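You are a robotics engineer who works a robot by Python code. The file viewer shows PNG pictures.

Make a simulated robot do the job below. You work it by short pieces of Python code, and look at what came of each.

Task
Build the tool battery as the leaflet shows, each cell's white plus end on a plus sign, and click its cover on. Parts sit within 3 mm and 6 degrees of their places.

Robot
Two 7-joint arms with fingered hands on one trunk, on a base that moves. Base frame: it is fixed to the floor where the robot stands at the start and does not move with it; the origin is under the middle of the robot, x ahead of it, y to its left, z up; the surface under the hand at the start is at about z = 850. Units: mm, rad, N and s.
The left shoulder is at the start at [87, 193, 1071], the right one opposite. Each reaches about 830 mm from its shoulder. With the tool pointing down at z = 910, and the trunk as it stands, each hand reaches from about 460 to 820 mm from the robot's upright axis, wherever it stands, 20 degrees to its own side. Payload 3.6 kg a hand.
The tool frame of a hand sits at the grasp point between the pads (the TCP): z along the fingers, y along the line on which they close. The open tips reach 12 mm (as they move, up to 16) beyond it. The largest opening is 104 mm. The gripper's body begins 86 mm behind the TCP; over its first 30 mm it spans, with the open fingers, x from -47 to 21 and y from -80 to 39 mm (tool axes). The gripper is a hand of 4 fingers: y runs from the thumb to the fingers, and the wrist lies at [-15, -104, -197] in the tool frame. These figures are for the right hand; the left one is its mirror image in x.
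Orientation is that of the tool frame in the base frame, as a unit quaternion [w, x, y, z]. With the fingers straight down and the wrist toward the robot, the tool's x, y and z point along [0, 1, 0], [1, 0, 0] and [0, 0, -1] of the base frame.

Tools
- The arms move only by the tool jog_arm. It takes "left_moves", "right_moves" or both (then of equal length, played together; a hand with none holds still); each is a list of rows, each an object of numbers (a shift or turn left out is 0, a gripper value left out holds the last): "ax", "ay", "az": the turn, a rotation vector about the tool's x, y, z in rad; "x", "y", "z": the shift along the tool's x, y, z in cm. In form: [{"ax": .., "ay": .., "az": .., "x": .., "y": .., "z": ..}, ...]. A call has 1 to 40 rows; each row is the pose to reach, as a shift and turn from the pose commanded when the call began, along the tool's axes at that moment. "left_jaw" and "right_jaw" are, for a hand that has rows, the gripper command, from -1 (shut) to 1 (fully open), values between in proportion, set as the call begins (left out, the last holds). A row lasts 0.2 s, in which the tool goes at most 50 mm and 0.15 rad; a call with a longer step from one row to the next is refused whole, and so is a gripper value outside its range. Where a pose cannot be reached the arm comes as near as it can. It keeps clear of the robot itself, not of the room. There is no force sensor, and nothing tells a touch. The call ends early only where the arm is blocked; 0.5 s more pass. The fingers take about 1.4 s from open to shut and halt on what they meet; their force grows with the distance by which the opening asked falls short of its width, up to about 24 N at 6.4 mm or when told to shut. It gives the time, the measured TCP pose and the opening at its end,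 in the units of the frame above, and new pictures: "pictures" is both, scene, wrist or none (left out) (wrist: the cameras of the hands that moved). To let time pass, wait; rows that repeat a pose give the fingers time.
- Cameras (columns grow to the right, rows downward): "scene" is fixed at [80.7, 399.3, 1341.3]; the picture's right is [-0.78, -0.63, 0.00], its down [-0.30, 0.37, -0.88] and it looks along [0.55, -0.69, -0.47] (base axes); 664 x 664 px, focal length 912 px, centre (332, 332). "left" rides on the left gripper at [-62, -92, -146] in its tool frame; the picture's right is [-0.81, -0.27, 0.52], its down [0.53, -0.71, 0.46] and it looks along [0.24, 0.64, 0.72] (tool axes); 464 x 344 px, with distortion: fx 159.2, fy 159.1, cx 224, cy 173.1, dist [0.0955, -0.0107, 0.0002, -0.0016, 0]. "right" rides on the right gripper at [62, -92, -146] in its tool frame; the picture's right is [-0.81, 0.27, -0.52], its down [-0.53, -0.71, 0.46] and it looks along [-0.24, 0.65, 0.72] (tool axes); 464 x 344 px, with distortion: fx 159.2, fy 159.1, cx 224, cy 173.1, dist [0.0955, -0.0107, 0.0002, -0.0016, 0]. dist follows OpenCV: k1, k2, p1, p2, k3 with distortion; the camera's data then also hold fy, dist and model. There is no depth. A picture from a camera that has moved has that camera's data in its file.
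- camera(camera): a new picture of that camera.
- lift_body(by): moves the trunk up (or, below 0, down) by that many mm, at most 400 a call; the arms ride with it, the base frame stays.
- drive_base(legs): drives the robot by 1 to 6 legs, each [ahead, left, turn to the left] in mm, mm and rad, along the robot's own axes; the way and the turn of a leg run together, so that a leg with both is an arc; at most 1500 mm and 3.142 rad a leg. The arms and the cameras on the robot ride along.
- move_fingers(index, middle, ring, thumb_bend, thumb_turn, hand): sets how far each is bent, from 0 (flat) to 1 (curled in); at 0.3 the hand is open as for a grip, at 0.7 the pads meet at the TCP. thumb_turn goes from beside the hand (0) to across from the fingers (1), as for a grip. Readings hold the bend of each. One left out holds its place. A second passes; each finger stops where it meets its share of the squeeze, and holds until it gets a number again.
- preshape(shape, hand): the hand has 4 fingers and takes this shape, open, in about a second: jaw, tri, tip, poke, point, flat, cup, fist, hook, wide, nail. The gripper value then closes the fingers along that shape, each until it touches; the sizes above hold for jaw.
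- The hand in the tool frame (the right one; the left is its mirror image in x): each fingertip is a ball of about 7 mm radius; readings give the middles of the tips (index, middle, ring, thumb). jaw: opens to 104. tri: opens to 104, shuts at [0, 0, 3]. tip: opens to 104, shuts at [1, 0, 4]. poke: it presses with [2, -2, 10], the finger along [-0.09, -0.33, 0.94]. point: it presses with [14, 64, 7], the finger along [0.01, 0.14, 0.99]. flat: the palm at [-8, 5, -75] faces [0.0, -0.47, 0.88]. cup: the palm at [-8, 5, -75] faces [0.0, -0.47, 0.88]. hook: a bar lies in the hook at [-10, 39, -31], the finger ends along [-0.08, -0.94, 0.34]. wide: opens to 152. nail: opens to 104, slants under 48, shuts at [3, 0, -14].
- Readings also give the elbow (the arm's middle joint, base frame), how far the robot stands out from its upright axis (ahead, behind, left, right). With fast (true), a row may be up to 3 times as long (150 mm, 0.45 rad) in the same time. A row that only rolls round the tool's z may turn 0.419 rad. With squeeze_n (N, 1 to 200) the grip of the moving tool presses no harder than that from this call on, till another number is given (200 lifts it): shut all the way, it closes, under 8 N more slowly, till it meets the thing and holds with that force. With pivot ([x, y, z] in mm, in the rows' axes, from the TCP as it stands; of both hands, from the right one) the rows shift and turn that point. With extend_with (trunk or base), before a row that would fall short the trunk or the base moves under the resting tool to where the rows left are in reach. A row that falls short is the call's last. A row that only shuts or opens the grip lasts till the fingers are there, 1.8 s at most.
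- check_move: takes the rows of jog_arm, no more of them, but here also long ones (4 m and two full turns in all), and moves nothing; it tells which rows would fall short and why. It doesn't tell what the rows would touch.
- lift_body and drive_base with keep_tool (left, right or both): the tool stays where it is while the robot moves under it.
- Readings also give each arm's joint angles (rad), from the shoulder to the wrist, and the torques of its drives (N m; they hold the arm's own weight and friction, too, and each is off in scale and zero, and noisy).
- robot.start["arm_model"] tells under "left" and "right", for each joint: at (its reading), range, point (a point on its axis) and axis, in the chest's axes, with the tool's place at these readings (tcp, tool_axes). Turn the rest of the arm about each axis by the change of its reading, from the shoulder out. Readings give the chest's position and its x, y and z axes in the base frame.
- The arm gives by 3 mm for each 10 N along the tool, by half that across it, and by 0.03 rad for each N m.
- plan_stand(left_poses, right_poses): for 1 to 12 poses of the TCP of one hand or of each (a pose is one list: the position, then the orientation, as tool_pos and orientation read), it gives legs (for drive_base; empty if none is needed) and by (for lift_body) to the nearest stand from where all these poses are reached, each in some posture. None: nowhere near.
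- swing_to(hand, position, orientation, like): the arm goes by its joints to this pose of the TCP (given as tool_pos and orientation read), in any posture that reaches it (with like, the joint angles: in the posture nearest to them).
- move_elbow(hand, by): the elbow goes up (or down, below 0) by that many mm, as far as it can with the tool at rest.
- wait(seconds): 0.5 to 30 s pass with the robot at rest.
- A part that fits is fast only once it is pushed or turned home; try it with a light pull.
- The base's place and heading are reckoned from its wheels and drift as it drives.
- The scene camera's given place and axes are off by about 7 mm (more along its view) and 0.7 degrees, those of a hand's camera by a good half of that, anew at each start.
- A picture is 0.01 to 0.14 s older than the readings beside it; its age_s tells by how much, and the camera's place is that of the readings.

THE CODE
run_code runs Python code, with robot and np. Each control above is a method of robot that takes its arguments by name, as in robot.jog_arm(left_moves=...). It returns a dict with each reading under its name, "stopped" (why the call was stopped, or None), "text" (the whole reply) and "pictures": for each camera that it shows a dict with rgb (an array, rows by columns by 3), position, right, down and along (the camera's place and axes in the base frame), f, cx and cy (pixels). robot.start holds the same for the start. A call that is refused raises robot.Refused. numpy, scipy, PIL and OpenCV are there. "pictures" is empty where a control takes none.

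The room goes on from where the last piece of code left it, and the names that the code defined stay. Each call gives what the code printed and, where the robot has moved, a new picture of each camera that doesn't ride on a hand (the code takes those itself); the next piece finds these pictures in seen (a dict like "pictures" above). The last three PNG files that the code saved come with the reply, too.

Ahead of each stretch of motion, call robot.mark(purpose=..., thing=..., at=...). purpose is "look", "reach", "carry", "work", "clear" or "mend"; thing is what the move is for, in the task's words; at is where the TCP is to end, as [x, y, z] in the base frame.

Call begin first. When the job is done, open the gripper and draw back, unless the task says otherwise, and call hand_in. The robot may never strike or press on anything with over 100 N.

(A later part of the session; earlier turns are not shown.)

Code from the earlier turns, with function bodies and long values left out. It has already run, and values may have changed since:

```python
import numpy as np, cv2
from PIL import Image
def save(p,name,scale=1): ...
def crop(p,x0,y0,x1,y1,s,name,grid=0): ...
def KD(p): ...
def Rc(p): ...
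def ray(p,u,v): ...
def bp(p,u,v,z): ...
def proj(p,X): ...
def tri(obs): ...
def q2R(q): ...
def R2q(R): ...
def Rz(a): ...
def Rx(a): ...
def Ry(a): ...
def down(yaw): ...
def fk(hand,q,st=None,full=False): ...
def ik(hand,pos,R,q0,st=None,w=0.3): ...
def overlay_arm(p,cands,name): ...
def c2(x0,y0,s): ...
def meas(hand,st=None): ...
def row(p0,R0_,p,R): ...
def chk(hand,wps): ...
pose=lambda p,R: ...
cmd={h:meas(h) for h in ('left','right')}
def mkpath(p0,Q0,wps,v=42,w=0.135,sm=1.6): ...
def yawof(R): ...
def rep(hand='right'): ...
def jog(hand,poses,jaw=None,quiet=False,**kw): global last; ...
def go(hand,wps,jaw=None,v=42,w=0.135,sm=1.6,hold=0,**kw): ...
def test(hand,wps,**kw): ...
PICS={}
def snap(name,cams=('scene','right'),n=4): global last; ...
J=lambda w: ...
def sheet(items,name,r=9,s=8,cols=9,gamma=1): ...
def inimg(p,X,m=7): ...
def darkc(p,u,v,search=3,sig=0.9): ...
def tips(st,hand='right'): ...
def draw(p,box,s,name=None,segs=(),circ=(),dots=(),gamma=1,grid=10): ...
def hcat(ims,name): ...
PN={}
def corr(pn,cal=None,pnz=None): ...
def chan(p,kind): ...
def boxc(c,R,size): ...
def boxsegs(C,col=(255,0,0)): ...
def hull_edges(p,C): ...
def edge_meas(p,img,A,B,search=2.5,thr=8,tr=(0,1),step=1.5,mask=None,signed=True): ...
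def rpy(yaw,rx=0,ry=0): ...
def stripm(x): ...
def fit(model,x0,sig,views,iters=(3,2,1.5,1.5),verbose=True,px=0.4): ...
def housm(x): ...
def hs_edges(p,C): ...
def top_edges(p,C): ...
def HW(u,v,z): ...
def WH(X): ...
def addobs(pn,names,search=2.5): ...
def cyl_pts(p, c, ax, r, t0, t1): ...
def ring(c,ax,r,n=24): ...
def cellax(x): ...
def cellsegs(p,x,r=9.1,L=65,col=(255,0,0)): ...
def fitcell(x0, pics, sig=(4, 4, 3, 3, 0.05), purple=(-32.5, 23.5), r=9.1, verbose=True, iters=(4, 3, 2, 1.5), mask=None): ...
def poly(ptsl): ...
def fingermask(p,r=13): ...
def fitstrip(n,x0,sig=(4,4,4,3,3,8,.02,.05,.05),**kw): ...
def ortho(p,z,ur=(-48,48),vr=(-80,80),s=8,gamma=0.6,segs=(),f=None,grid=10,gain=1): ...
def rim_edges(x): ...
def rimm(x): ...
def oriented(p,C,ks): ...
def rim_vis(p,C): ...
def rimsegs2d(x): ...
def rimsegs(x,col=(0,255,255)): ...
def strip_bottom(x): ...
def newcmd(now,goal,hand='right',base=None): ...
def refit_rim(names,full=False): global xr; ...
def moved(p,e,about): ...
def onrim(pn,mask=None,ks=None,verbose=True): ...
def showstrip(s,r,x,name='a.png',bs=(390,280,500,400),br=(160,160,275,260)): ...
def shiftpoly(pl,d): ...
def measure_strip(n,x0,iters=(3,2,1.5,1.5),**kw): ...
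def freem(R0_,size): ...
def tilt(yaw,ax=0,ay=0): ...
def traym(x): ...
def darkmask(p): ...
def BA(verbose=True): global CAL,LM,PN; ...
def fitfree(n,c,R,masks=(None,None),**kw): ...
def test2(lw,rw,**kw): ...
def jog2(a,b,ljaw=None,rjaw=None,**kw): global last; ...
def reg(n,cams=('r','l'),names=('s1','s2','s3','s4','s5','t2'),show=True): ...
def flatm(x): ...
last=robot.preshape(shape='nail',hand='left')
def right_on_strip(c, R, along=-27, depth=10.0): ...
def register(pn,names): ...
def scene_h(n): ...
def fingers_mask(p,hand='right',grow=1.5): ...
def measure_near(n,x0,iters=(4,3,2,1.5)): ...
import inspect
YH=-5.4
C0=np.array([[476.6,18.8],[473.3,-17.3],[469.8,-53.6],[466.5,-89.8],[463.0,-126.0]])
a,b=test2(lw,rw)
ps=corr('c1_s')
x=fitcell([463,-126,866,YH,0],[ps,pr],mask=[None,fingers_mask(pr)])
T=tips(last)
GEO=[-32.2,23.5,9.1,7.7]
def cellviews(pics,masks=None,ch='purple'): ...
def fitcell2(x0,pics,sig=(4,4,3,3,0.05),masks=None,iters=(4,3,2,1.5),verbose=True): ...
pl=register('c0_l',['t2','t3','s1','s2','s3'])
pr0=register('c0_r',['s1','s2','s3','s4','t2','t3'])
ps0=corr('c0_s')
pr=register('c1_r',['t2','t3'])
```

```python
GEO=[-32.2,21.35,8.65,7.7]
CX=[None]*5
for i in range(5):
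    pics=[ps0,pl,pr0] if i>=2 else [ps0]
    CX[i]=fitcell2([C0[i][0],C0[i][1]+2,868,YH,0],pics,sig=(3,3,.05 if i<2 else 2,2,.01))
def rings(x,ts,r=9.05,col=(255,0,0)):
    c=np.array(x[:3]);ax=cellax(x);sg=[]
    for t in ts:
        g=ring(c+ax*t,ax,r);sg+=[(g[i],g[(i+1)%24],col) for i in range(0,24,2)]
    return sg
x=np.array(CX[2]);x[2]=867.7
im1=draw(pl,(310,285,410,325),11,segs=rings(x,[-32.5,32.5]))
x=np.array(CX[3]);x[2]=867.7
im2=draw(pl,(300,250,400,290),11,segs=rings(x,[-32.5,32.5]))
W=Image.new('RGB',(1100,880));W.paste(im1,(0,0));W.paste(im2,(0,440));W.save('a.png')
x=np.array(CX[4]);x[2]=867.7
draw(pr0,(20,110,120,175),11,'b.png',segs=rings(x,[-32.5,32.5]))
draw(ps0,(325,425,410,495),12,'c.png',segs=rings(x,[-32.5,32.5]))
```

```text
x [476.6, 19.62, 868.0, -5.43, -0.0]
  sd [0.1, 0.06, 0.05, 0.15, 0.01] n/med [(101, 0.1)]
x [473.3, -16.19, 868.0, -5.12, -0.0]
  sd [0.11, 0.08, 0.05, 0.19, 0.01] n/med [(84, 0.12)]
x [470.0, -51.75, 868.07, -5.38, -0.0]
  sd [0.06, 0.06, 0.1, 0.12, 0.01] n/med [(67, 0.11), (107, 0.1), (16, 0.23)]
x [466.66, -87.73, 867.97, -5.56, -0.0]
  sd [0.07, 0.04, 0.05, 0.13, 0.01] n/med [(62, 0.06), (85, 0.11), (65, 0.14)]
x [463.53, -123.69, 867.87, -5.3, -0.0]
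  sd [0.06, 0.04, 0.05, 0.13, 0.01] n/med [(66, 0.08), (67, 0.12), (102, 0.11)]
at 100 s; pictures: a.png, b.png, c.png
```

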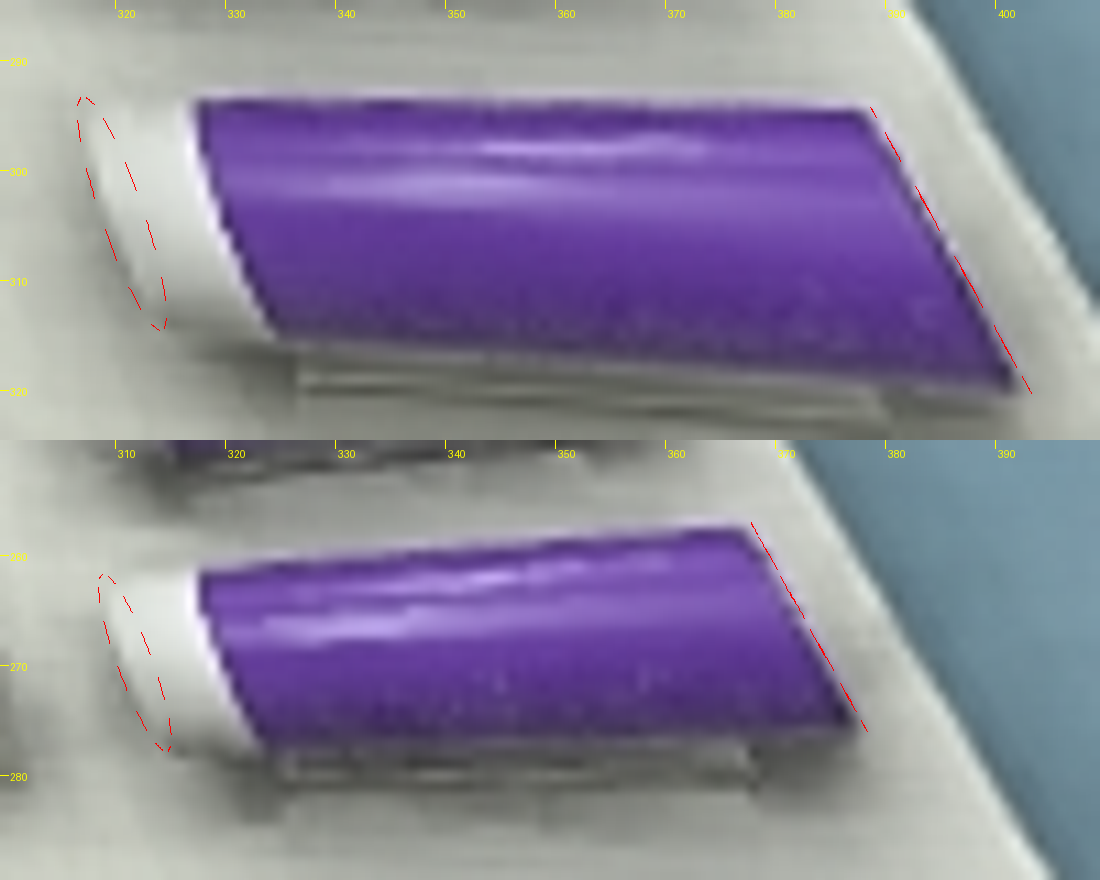

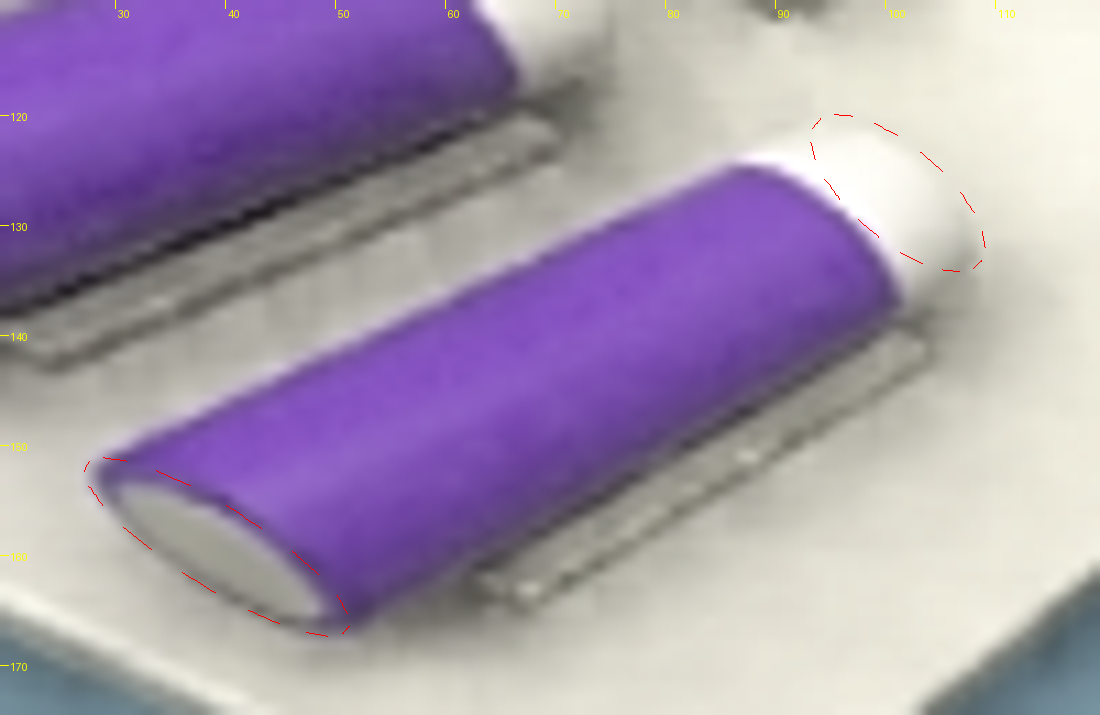

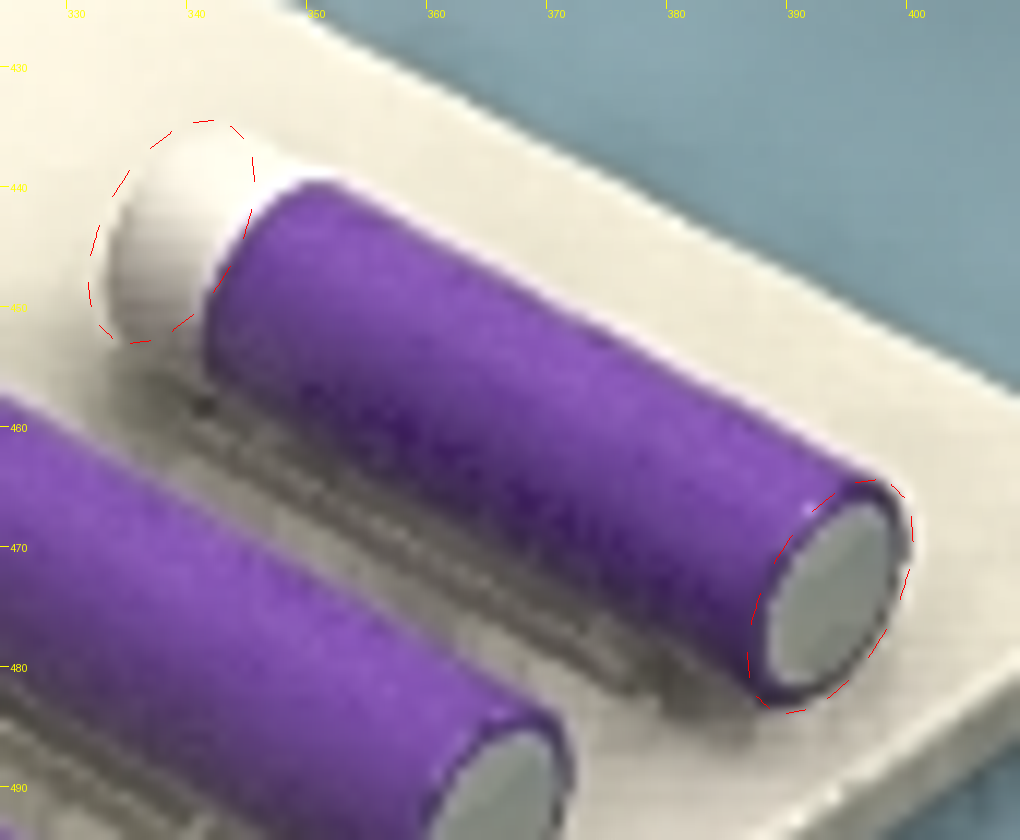

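```python
Rp=down(90+YH)
pg=np.array([463.6,-123.9,872.7])
robot.mark(purpose='reach',thing='cell',at=pg.tolist())
go('right',[((463.6,-124.0,886),Rp,12),(pg,Rp,9)],sm=1.0)
jog('right',[cmd['right']],jaw=-1,squeeze_n=8)
snap('c2',('scene','right'))
pr=register('c2_r',['t2','t3']);ps=corr('c2_s')
x=fitcell2(CX[4],[ps,pr],masks=[fingers_mask(ps),fingers_mask(pr)])
T=tips(last)
draw(ps,(310,380,450,520),6,'a.png',segs=cellsegs(ps,x),circ=[(T[0],6.2),(T[1],6.2),(T[3],7.6)])
draw(pr,(150,130,300,280),6,'b.png',segs=cellsegs(pr,x),circ=[(T[0],6.2),(T[1],6.2),(T[3],7.6)])
```

```text
t=101.4 stop=None pos=[ 463.  -123.9  876.5] err=[-0.6  0.   3.8] roterr=[ 0.56 -0.37  0.01] yaw=84.6 w=25.0
  q [1.749, 0.962, -1.025, 1.963, 1.763, -1.278, -0.567] tq [9.96, 3.57, 4.4, 2.88, -0.19, 0.05, 0.01] elb [273.8, -437.1, 1000.0] chest [70.6, 0.3, 1080.2]
  tips [[9.2, 19.0, 4.2], [-7.4, 16.7, 2.9], [-24.6, -7.3, -54.6], [0.2, -20.7, 2.4]] [0.6, 0.63, 0.95, 0.6, 1.0]
t=102.7 stop=None pos=[ 463.  -123.8  876. ] err=[-0.6  0.1  3.3] roterr=[ 0.33 -0.25  0.13] yaw=84.7 w=10.6
  q [1.751, 0.96, -1.026, 1.962, 1.759, -1.278, -0.564] tq [11.2, 3.09, 4.24, 2.68, -0.19, -0.09, 0.08] elb [273.8, -437.1, 1000.0] chest [70.6, 0.4, 1080.2]
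  tips [[8.9, 12.1, 4.4], [-8.8, 11.5, 2.9], [-24.0, -7.0, -59.0], [0.2, -15.4, 3.1]] [0.66, 0.67, 0.98, 0.65, 1.0]
c2_r [-0.2  2.7  0.8] res [0.3, -0.1, -0.1, -0.2]
x [463.47, -124.8, 867.48, -4.68, 0.0]
  sd [0.2, 0.23, 0.12, 0.61, 0.05] n/med [(25, 0.12), (23, 0.16)]
at 103 s; pictures: scene, a.png, b.png
```

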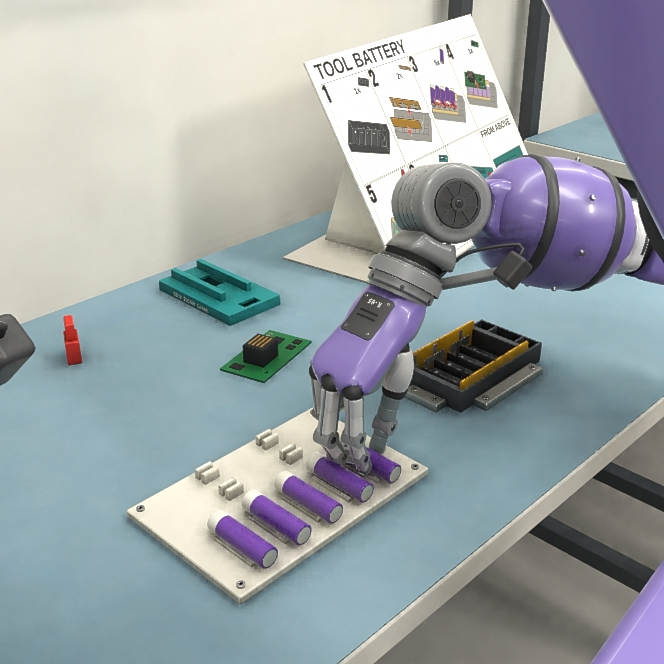

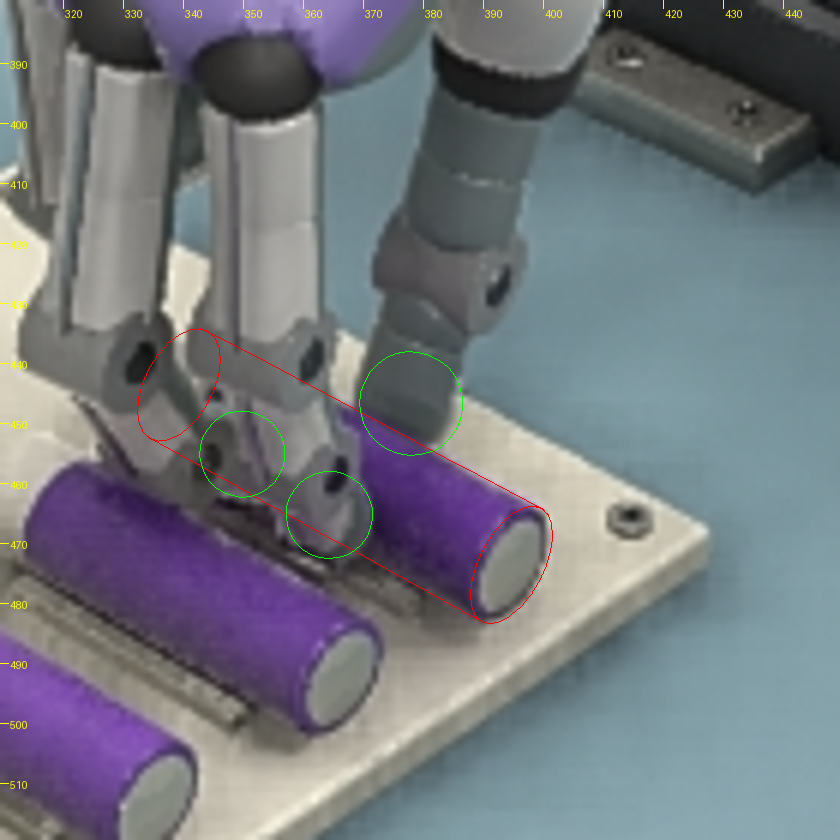

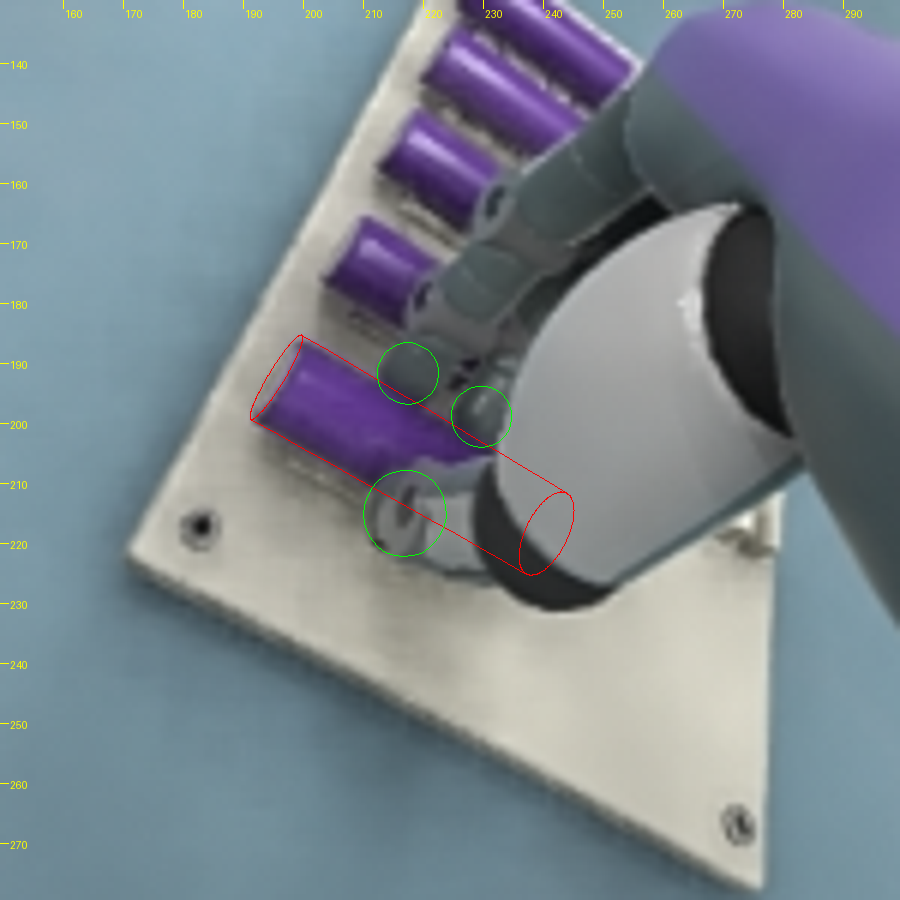

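```python
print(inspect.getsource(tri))
pp,R=meas('right')
for nm,a_,b_ in [('DIP',(365.5,458.3),(219.6,179.0)),('PIP',(361.6,439.3),(231.8,163.0)),('thumb IP',(392.7,427.0),(217.0,213.8))]:
    X=tri([(ps,a_),(pr,b_)]); 
    X=X[0] if isinstance(X,tuple) else X
    print(nm,X.round(1),(R.T@(X-pp-PN['c2_r'][3:])).round(1))
draw(ps,(310,400,410,500),10,'a.png',gamma=0.7)
draw(corr('c0_s'),(435,260,535,380),8,'b.png',gamma=0.7)
draw(corr('c1_s'),(305,380,405,480),10,'c.png',gamma=0.7)
```

```text
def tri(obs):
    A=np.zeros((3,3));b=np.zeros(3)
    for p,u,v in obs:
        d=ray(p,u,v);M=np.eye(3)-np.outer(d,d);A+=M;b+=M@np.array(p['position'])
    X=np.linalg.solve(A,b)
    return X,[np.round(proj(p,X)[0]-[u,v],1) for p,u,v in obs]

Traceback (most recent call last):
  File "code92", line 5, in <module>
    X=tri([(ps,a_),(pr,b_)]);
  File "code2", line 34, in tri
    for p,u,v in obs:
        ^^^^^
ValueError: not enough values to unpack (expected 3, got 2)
at 103 s; pictures: none, as the robot has not moved
```

```python
for nm,a_,b_ in [('DIP',(365.5,458.3),(219.6,179.0)),('PIP',(361.6,439.3),(231.8,163.0)),('thumb IP',(392.7,427.0),(217.0,213.8))]:
    X,r_=tri([(ps,*a_),(pr,*b_)]); 
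    print(nm,X.round(1),(R.T@(X-pp-PN['c2_r'][3:])).round(1),r_)
draw(ps,(310,400,410,500),10,'a.png',gamma=0.7)
draw(corr('c0_s'),(435,260,535,380),8,'b.png',gamma=0.7)
draw(corr('c1_s'),(305,380,405,480),10,'c.png',gamma=0.7)
```

```text
DIP [ 448.2 -103.3  886.2] [16.1 16.5 -9.4] [array([0.4, 0.3]), array([0.4, 0. ])]
PIP [446.9 -95.3 910.7] [ 18.   24.5 -33.9] [array([0.1, 0.1]), array([0.1, 0. ])]
thumb IP [ 452.1 -147.7  893. ] [  8.1 -27.3 -16.5] [array([0.1, 0.1]), array([0.2, 0. ])]
at 103 s; pictures: a.png, b.png, c.png
```

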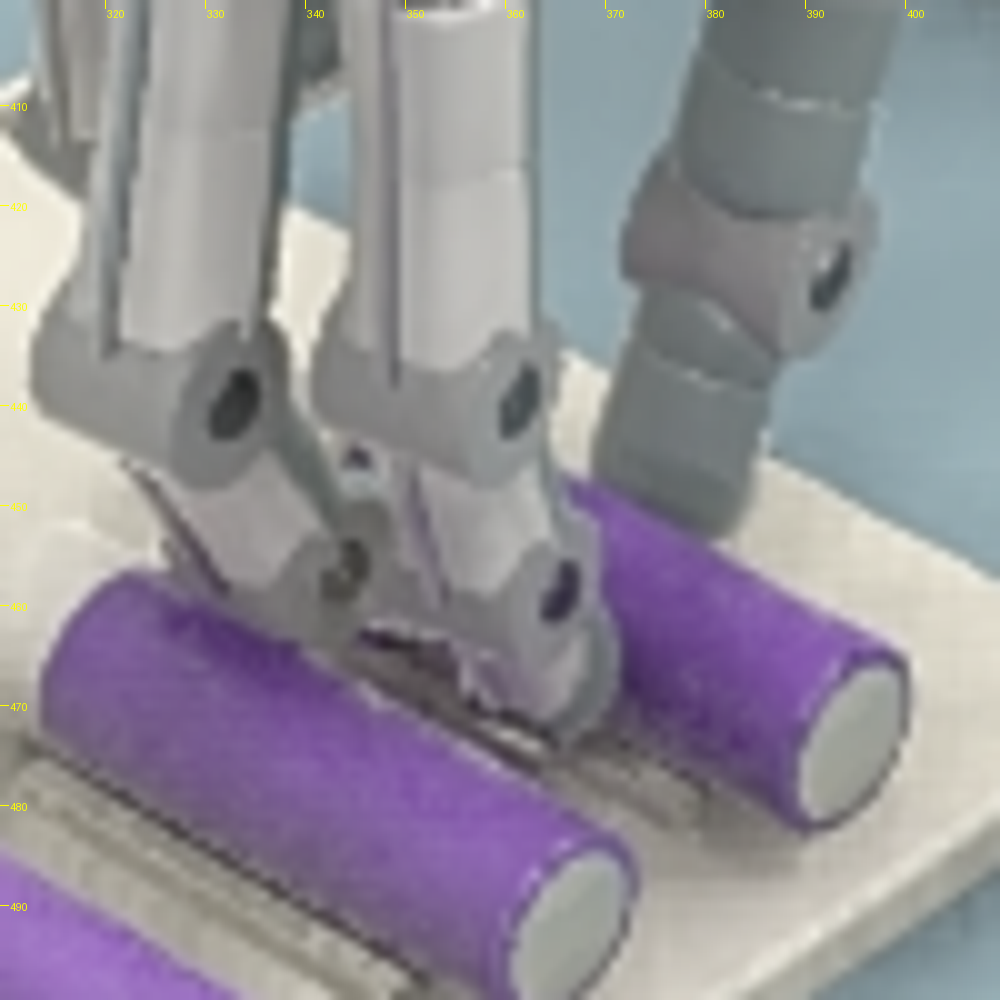

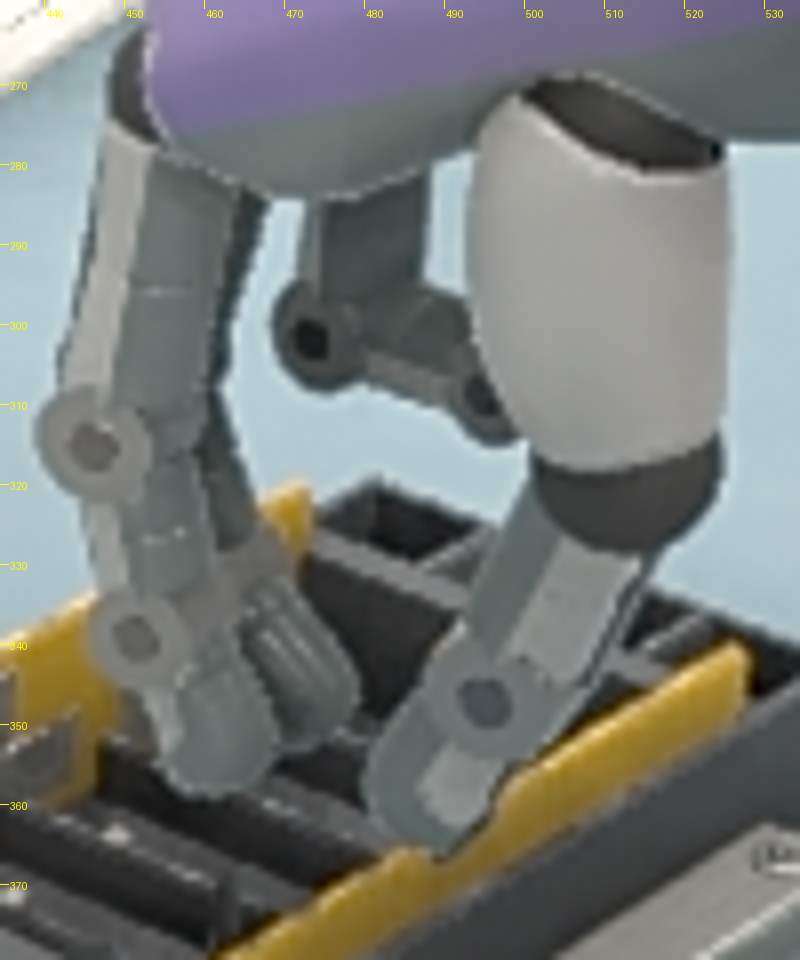

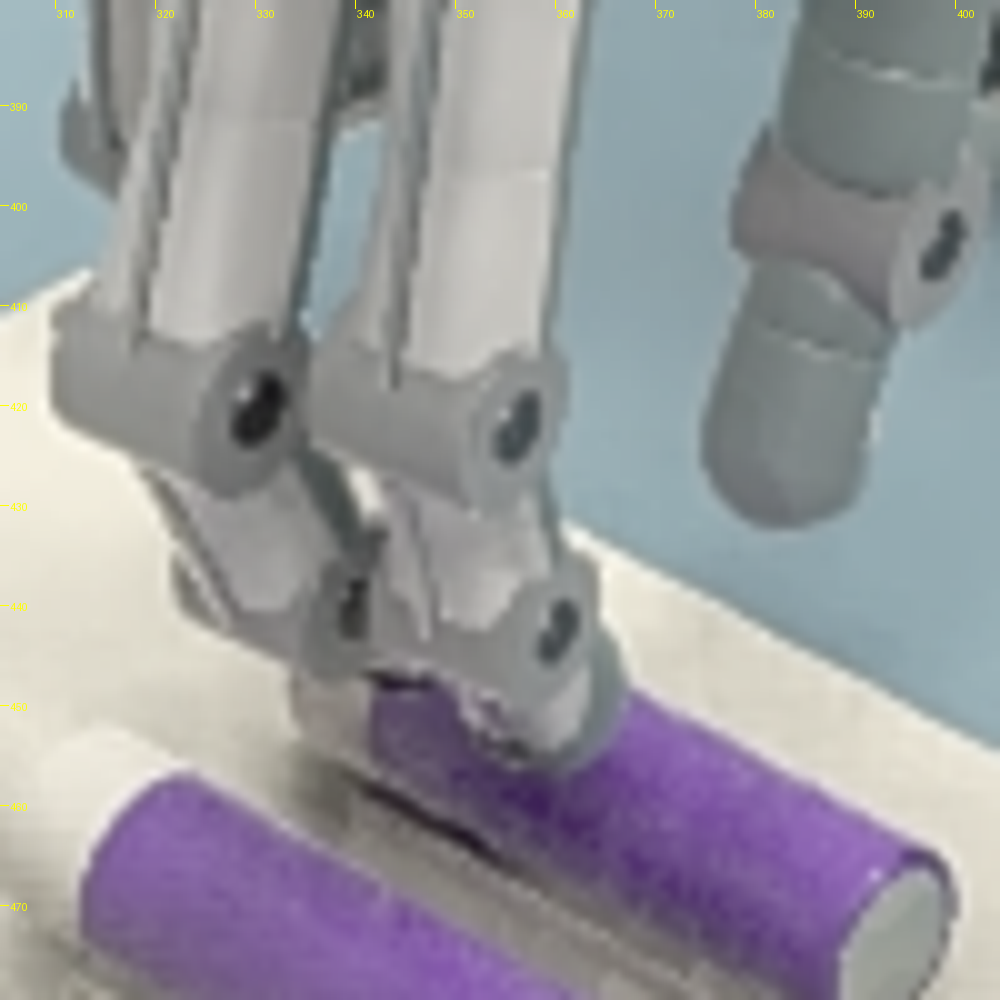

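```python
pg=np.array([463.6,-125.0,872.7])
robot.mark(purpose='mend',thing='cell',at=pg.tolist())
jog('right',[(pg,Rp)]*3,jaw=J(21))
snap('c3',('scene','right'))
pr=register('c3_r',['t2','t3']);ps=corr('c3_s')
x=fitcell2(CX[4],[ps,pr],masks=[fingers_mask(ps),fingers_mask(pr)])
T=tips(last)
draw(ps,(310,380,450,520),6,'a.png',segs=cellsegs(ps,x),circ=[(T[0],6.2),(T[1],6.2),(T[3],7.6)])
draw(pr,(150,130,300,280),6,'b.png',segs=cellsegs(pr,x),circ=[(T[0],6.2),(T[1],6.2),(T[3],7.6)])
```

```text
t=103.7 stop=None pos=[ 464.6 -124.6  875.1] err=[1.  0.4 2.4] roterr=[ 0.22 -0.13  0.13] yaw=84.7 w=18.4
  q [1.747, 0.962, -1.025, 1.96, 1.761, -1.278, -0.571] tq [10.94, 3.62, 4.81, 2.42, -0.06, 0.29, -0.01] elb [275.4, -433.8, 999.4] chest [70.6, 0.2, 1080.1]
  tips [[8.9, 17.4, 5.1], [-9.0, 13.6, 2.6], [-24.0, -7.0, -59.0], [0.2, -19.6, 2.6]] [0.62, 0.66, 0.98, 0.62, 1.0]
c3_r [-1.1  2.2 -0. ] res [-0.0, -0.2, -0.0, -0.0]
x [463.35, -124.82, 867.79, -5.45, 0.0]
  sd [0.18, 0.13, 0.1, 0.36, 0.05] n/med [(33, 0.14), (32, 0.2)]
at 104 s; pictures: scene, a.png, b.png
```

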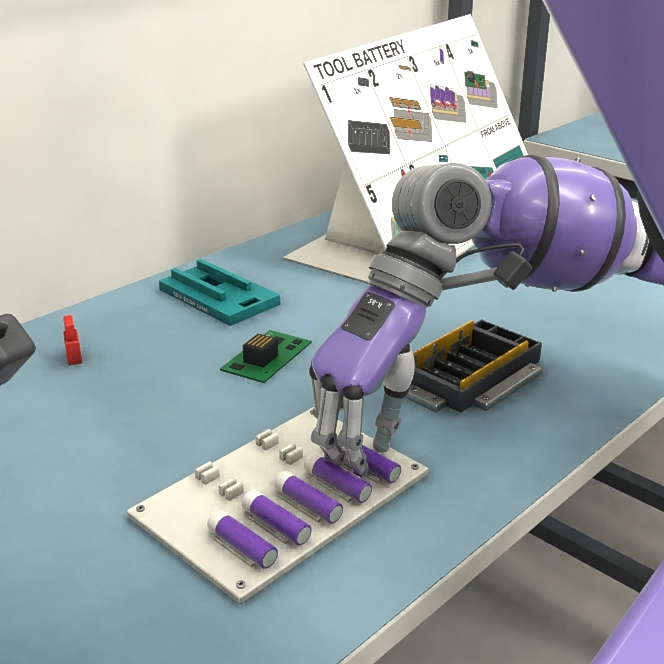

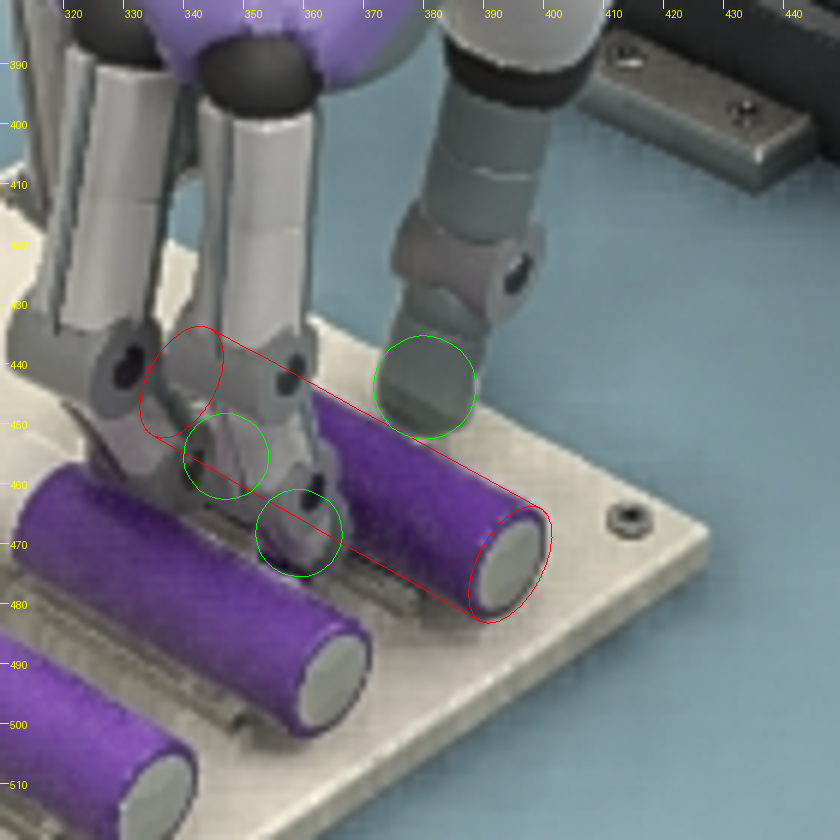

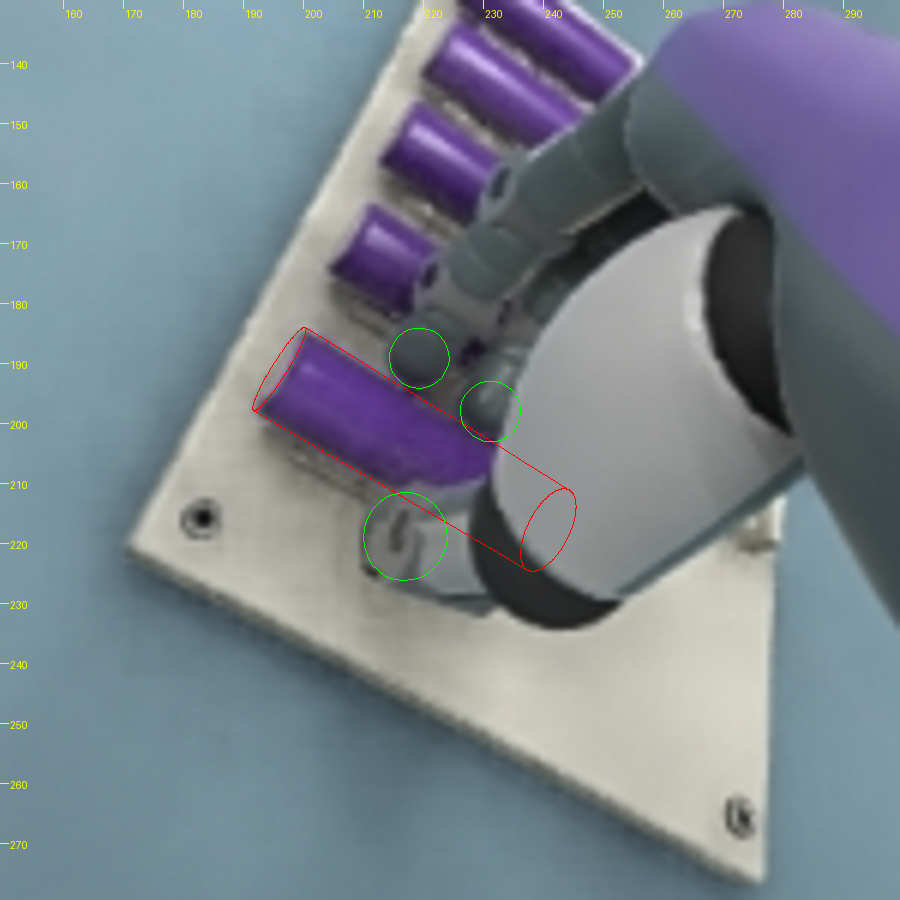

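```python
def onplane(p,u,v,X0,n):
    d=ray(p,u,v);o=np.array(p['position']);return o+d*((X0-o)@n)/(d@n)
for pn,L in [('c1_s',[('iDIP',360.5,442.5,16),('mDIP',339.7,440.3,-1),('iPIP',356.3,422,18),('mPIP',330,420.3,-5)]),('c2_s',[('iDIP',365.5,458.3,16),('mDIP',344.3,456.5,-2),('mPIP',332.8,439.6,-6)]),('c3_s',[('iDIP',361.7,461.3,16),('mDIP',341.8,455.5,-2),('mPIP',330.8,440.7,-6)])]:
    p=corr(pn);pp,R=meas('right',p['st'])
    for nm,u,v,xx in L:
        print(pn,nm,[(R.T@(onplane(p,u,v,pp+R[:,0]*x_,R[:,0])-pp)).round(1).tolist() for x_ in (xx-2,xx,xx+2)])
x4=fitcell2(CX[3],[ps],sig=(2,2,.05,2,.01),masks=[lambda u:u[0]<352 and u[1]<478 and u[0]>320])
pp,R=meas('right');print('neighbour in tool',(R.T@(x4[:3]-pp)).round(1),'cell',(R.T@(x[:3]-pp)).round(1))
draw(ps,(310,420,390,500),12,'a.png',gamma=0.7)
draw(pr,(195,150,255,210),15,'b.png',gamma=0.6)
snap('c3',('left',));draw(PICS['c3_l'],(0,0,464,344),2.2,'c.png',grid=50)
```

```text
c1_s iDIP [[14.0, 26.0, -6.3], [16.0, 28.2, -8.4], [18.0, 30.4, -10.5]]
c1_s mDIP [[-3.0, 33.3, -4.0], [-1.0, 35.4, -6.0], [1.0, 37.5, -8.0]]
c1_s iPIP [[16.0, 33.7, -31.4], [18.0, 35.9, -33.4], [20.0, 38.1, -35.3]]
c1_s mPIP [[-7.0, 40.7, -25.8], [-5.0, 42.8, -27.7], [-3.0, 44.8, -29.6]]
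c2_s iDIP [[14.0, 16.7, -7.9], [16.0, 19.0, -10.1], [18.0, 21.2, -12.3]]
c2_s mDIP [[-4.0, 23.8, -4.4], [-2.0, 25.9, -6.5], [0.0, 28.1, -8.6]]
c2_s mPIP [[-8.0, 33.9, -25.0], [-6.0, 36.0, -27.0], [-4.0, 38.1, -29.0]]
c3_s iDIP [[14.0, 20.2, -6.4], [16.0, 22.4, -8.6], [18.0, 24.7, -10.7]]
c3_s mDIP [[-4.0, 25.8, -6.3], [-2.0, 27.9, -8.4], [-0.0, 30.0, -10.4]]
c3_s mPIP [[-8.0, 35.2, -24.3], [-6.0, 37.2, -26.3], [-4.0, 39.3, -28.3]]
x [467.06, -87.36, 867.97, -5.2, -0.0]
  sd [0.12, 0.18, 0.05, 0.32, 0.01] n/med [(37, 0.12)]
neighbour in tool [ 1.  37.3  7.3] cell [ 1.2 -0.4  7.3]
at 104 s; pictures: a.png, b.png, c.png
```

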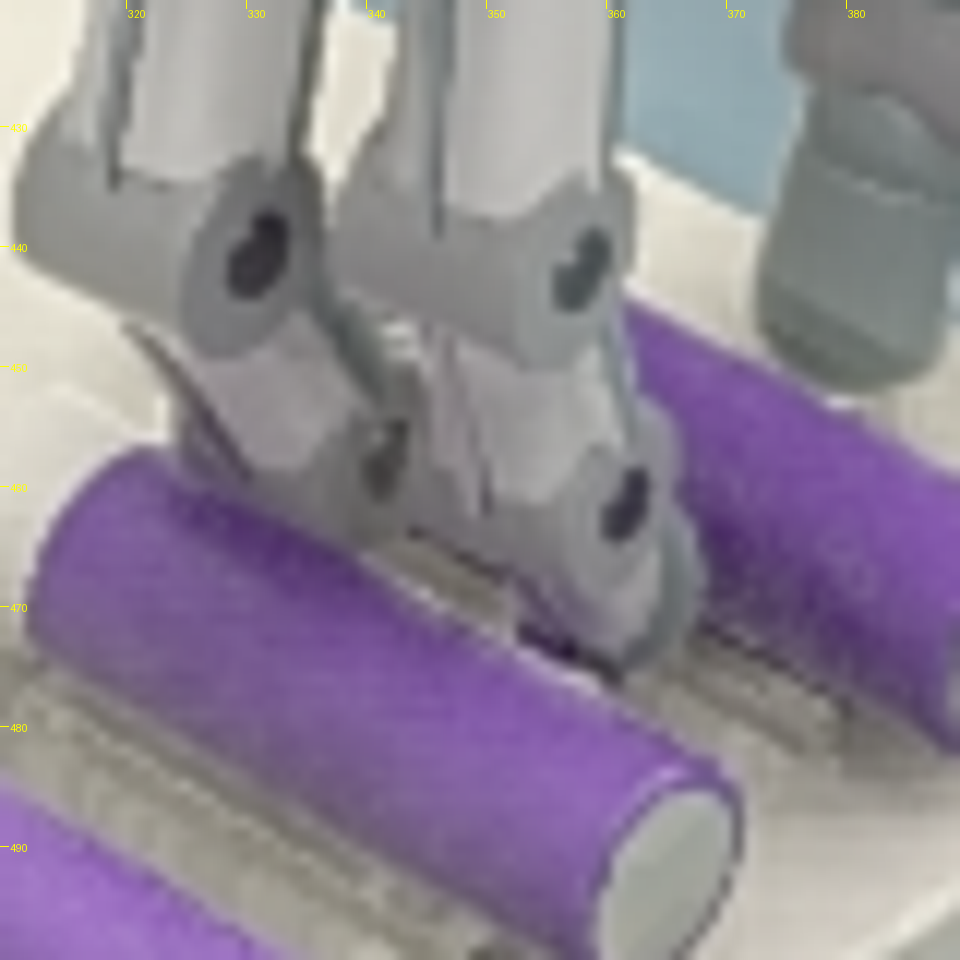

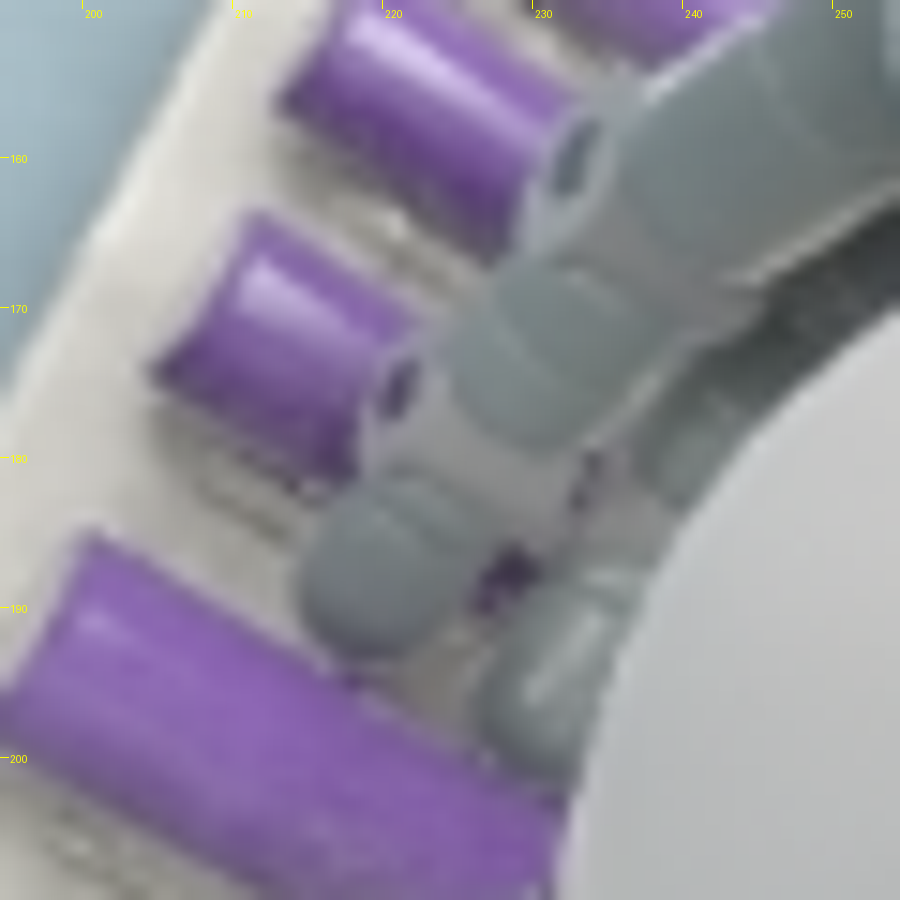

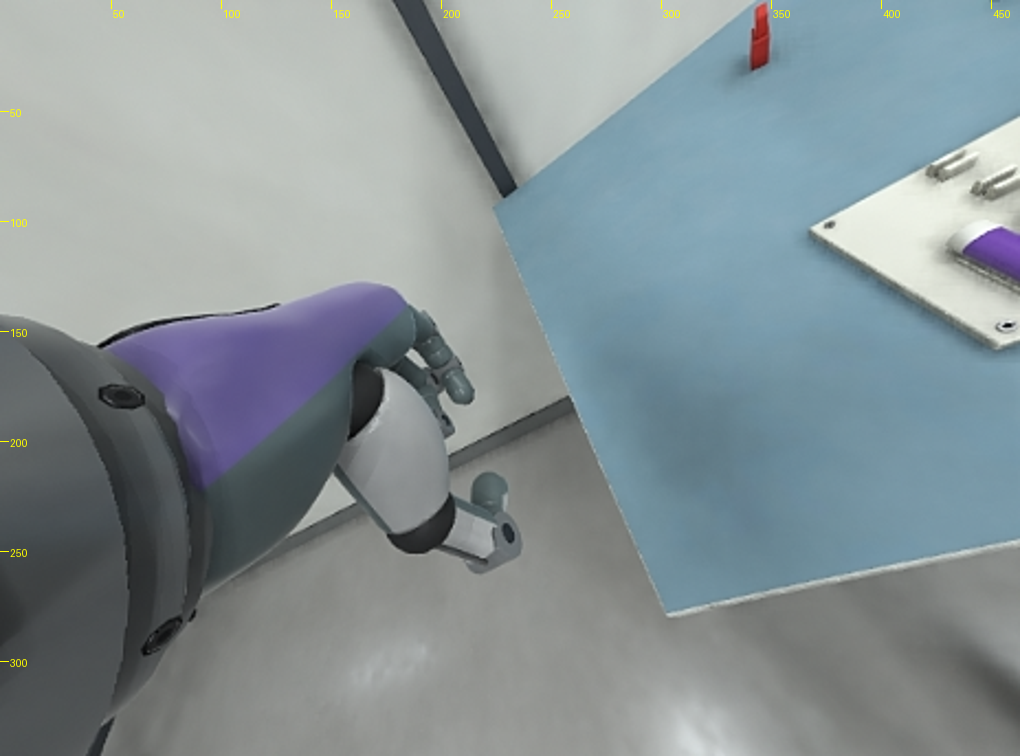

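```python
Rp=tilt(90+YH,-7)
pg=np.array([463.4,-124.7,867.7])-Rp@[0.3,0,5.0]
print(pg)
robot.mark(purpose='mend',thing='cell',at=pg.tolist())
go('right',[(pg,Rp)],sm=1.0,hold=1)
ok=abs(last['right_tool_pos'][2]-pg[2])<1.6
if ok: jog('right',[cmd['right']],jaw=-1,squeeze_n=8)
snap('c4',('scene','right'))
pr=register('c4_r',['t2','t3']);ps=corr('c4_s')
x=fitcell2(CX[4],[ps,pr],masks=[fingers_mask(ps),fingers_mask(pr)])
T=tips(last);pp,R=meas('right');print('cell in tool',(R.T@(x[:3]-pp)).round(1))
draw(ps,(310,380,450,520),6,'a.png',segs=cellsegs(ps,x),circ=[(T[0],6.2),(T[1],6.2),(T[3],7.6)])
draw(pr,(150,130,300,280),6,'b.png',segs=cellsegs(pr,x),circ=[(T[0],6.2),(T[1],6.2),(T[3],7.6)])
```

```text
[ 463.641324   -125.33487491  872.66273076]
t=104.9 stop=None pos=[ 463.1 -124.5  873.1] err=[-0.5  0.8  0.4] roterr=[-0.01 -0.24 -0.13] yaw=84.5 w=19.1
  q [1.665, 1.012, -0.976, 1.957, 1.841, -1.185, -0.67] tq [11.39, 3.48, 5.9, 3.05, 0.08, 0.4, 0.11] elb [256.4, -443.2, 994.1] chest [70.8, 0.2, 1080.1]
  tips [[8.9, 17.4, 5.1], [-9.1, 19.0, 4.1], [-24.0, -7.0, -59.0], [-0.1, -19.3, 2.7]] [0.62, 0.61, 0.98, 0.63, 1.0]
t=105.8 stop=None pos=[ 463.6 -125.5  871.8] err=[-0.  -0.2 -0.9] roterr=[-0.12 -0.23 -0.13] yaw=84.5 w=10.5
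  q [1.667, 1.011, -0.977, 1.955, 1.838, -1.187, -0.667] tq [11.81, 4.76, 6.08, 2.7, 0.21, 0.09, 0.02] elb [259.6, -444.3, 997.3] chest [70.9, 0.4, 1080.1]
  tips [[9.2, 11.3, 5.1], [-9.4, 13.5, 3.4], [-25.0, -7.1, -57.1], [-0.1, -17.1, 3.1]] [0.65, 0.65, 0.96, 0.65, 1.0]
c4_r [-0.7  0.9 -0.4] res [-0.2, -0.1, 0.1, 0.0]
x [463.3, -124.15, 868.01, -3.59, -0.0]
  sd [0.24, 0.34, 0.12, 0.86, 0.05] n/med [(21, 0.13), (21, 0.15)]
cell in tool [0.4 0.8 3.9]
at 106 s; pictures: scene, a.png, b.png
```

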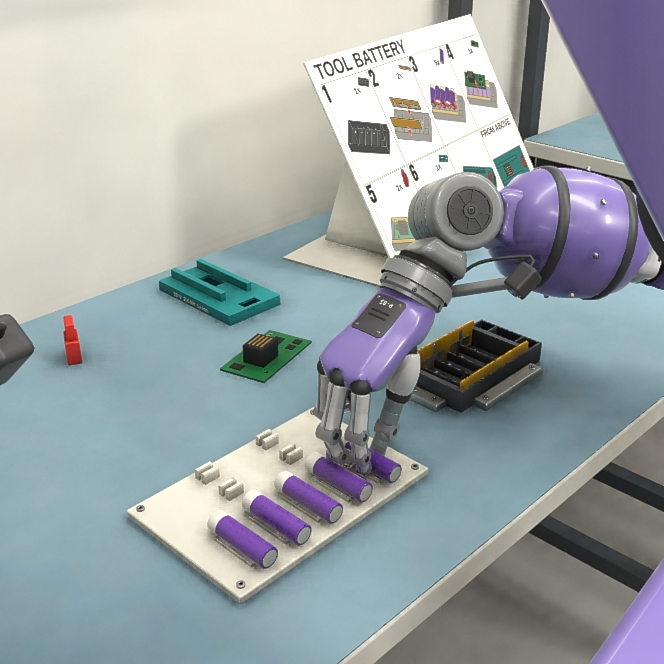

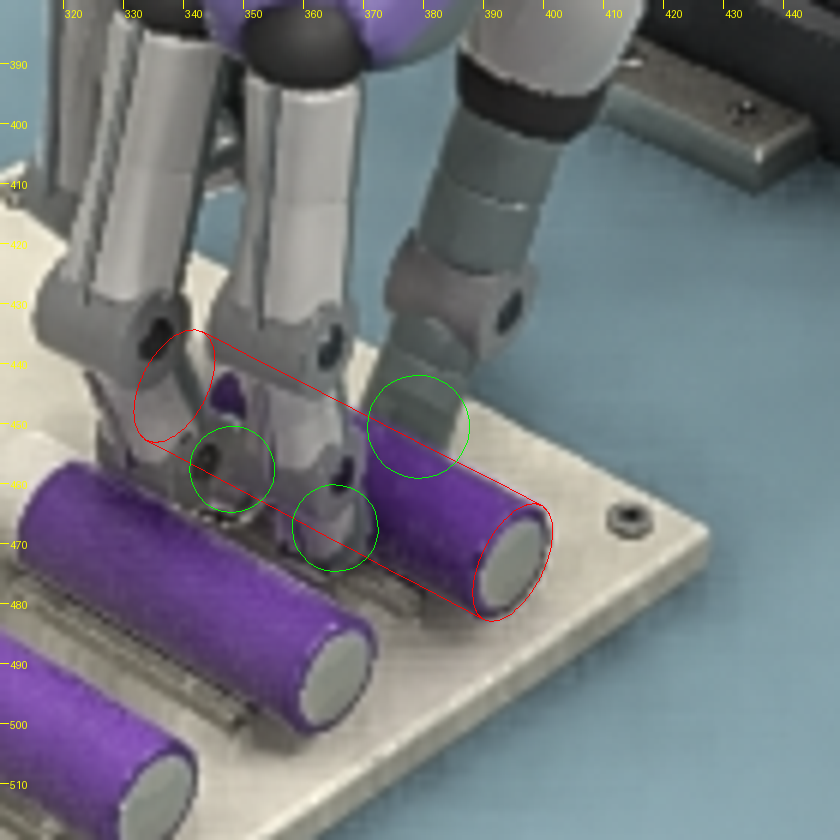

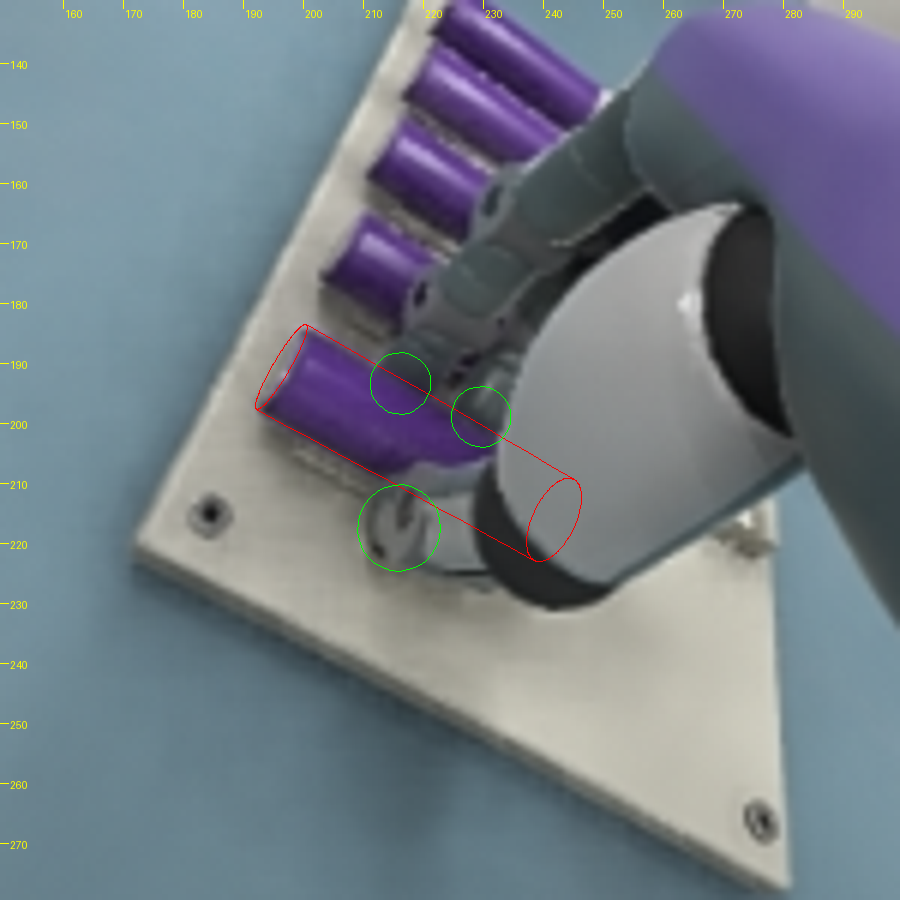

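```python
Rm=down(-90+YH)
hov=HW(0,31.9,902.0)
p1=np.array([463.8,-126.5,900.])
wp2=[((468,-150,916),tilt(62,-4)),((480,-230,922),down(-10)),((hov[0],hov[1]+4,912),down(-88)),(hov,Rm,10)]
test('right',[(p1,Rp,10)]+wp2)
robot.mark(purpose='carry',thing='cell',at=HW(0,31.9,874).tolist())
go('right',[(p1,Rp,10)],sm=1.0)
snap('c5',('scene','right'))
pr=register('c5_r',['t2','t3']);ps=corr('c5_s')
pp,R=meas('right')
x=fitcell2([*(pp+R@[0.4,-0.5,4.2]),YH,0],[ps,pr],sig=(3,3,3,3,3),masks=[fingers_mask(ps),fingers_mask(pr)])
T=tips(last);print('cell in tool',(R.T@(x[:3]-pp)).round(1))
draw(ps,(310,360,450,500),6,'a.png',segs=cellsegs(ps,x),circ=[(T[0],6.2),(T[1],6.2),(T[3],7.6)])
hcat([draw(PICS['c4_r'],(180,165,250,235),8),draw(pr,(180,165,250,235),8,segs=cellsegs(pr,x))],'b.png')
```

```text
28 rows: every row is in reach
t=107.1 stop=None pos=[ 462.7 -127.2  898.7] err=[-1.1 -0.7 -1.3] roterr=[-0.12 -0.12 -0.12] yaw=84.5 w=10.5
  q [1.712, 1.009, -0.948, 1.955, 1.871, -1.237, -0.635] tq [13.16, 4.9, 6.92, 2.73, 0.29, 0.45, 0.13] elb [262.4, -442.7, 1005.2] chest [71.0, 0.4, 1080.1]
  tips [[9.2, 11.3, 5.1], [-9.4, 13.5, 3.4], [-25.4, -4.6, -65.0], [-1.4, -16.5, 3.2]] [0.65, 0.65, 1.0, 0.65, 1.0]
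c5_r [-1.5  0.6  0.1] res [0.1, -0.0, -0.2, -0.1]
x [463.29, -127.61, 893.17, -2.25, 0.21]
  sd [0.26, 0.25, 0.28, 0.72, 0.72] n/med [(31, 0.07), (16, 0.09)]
cell in tool [-0.6 -1.   5.4]
at 107 s; pictures: scene, a.png, b.png
```

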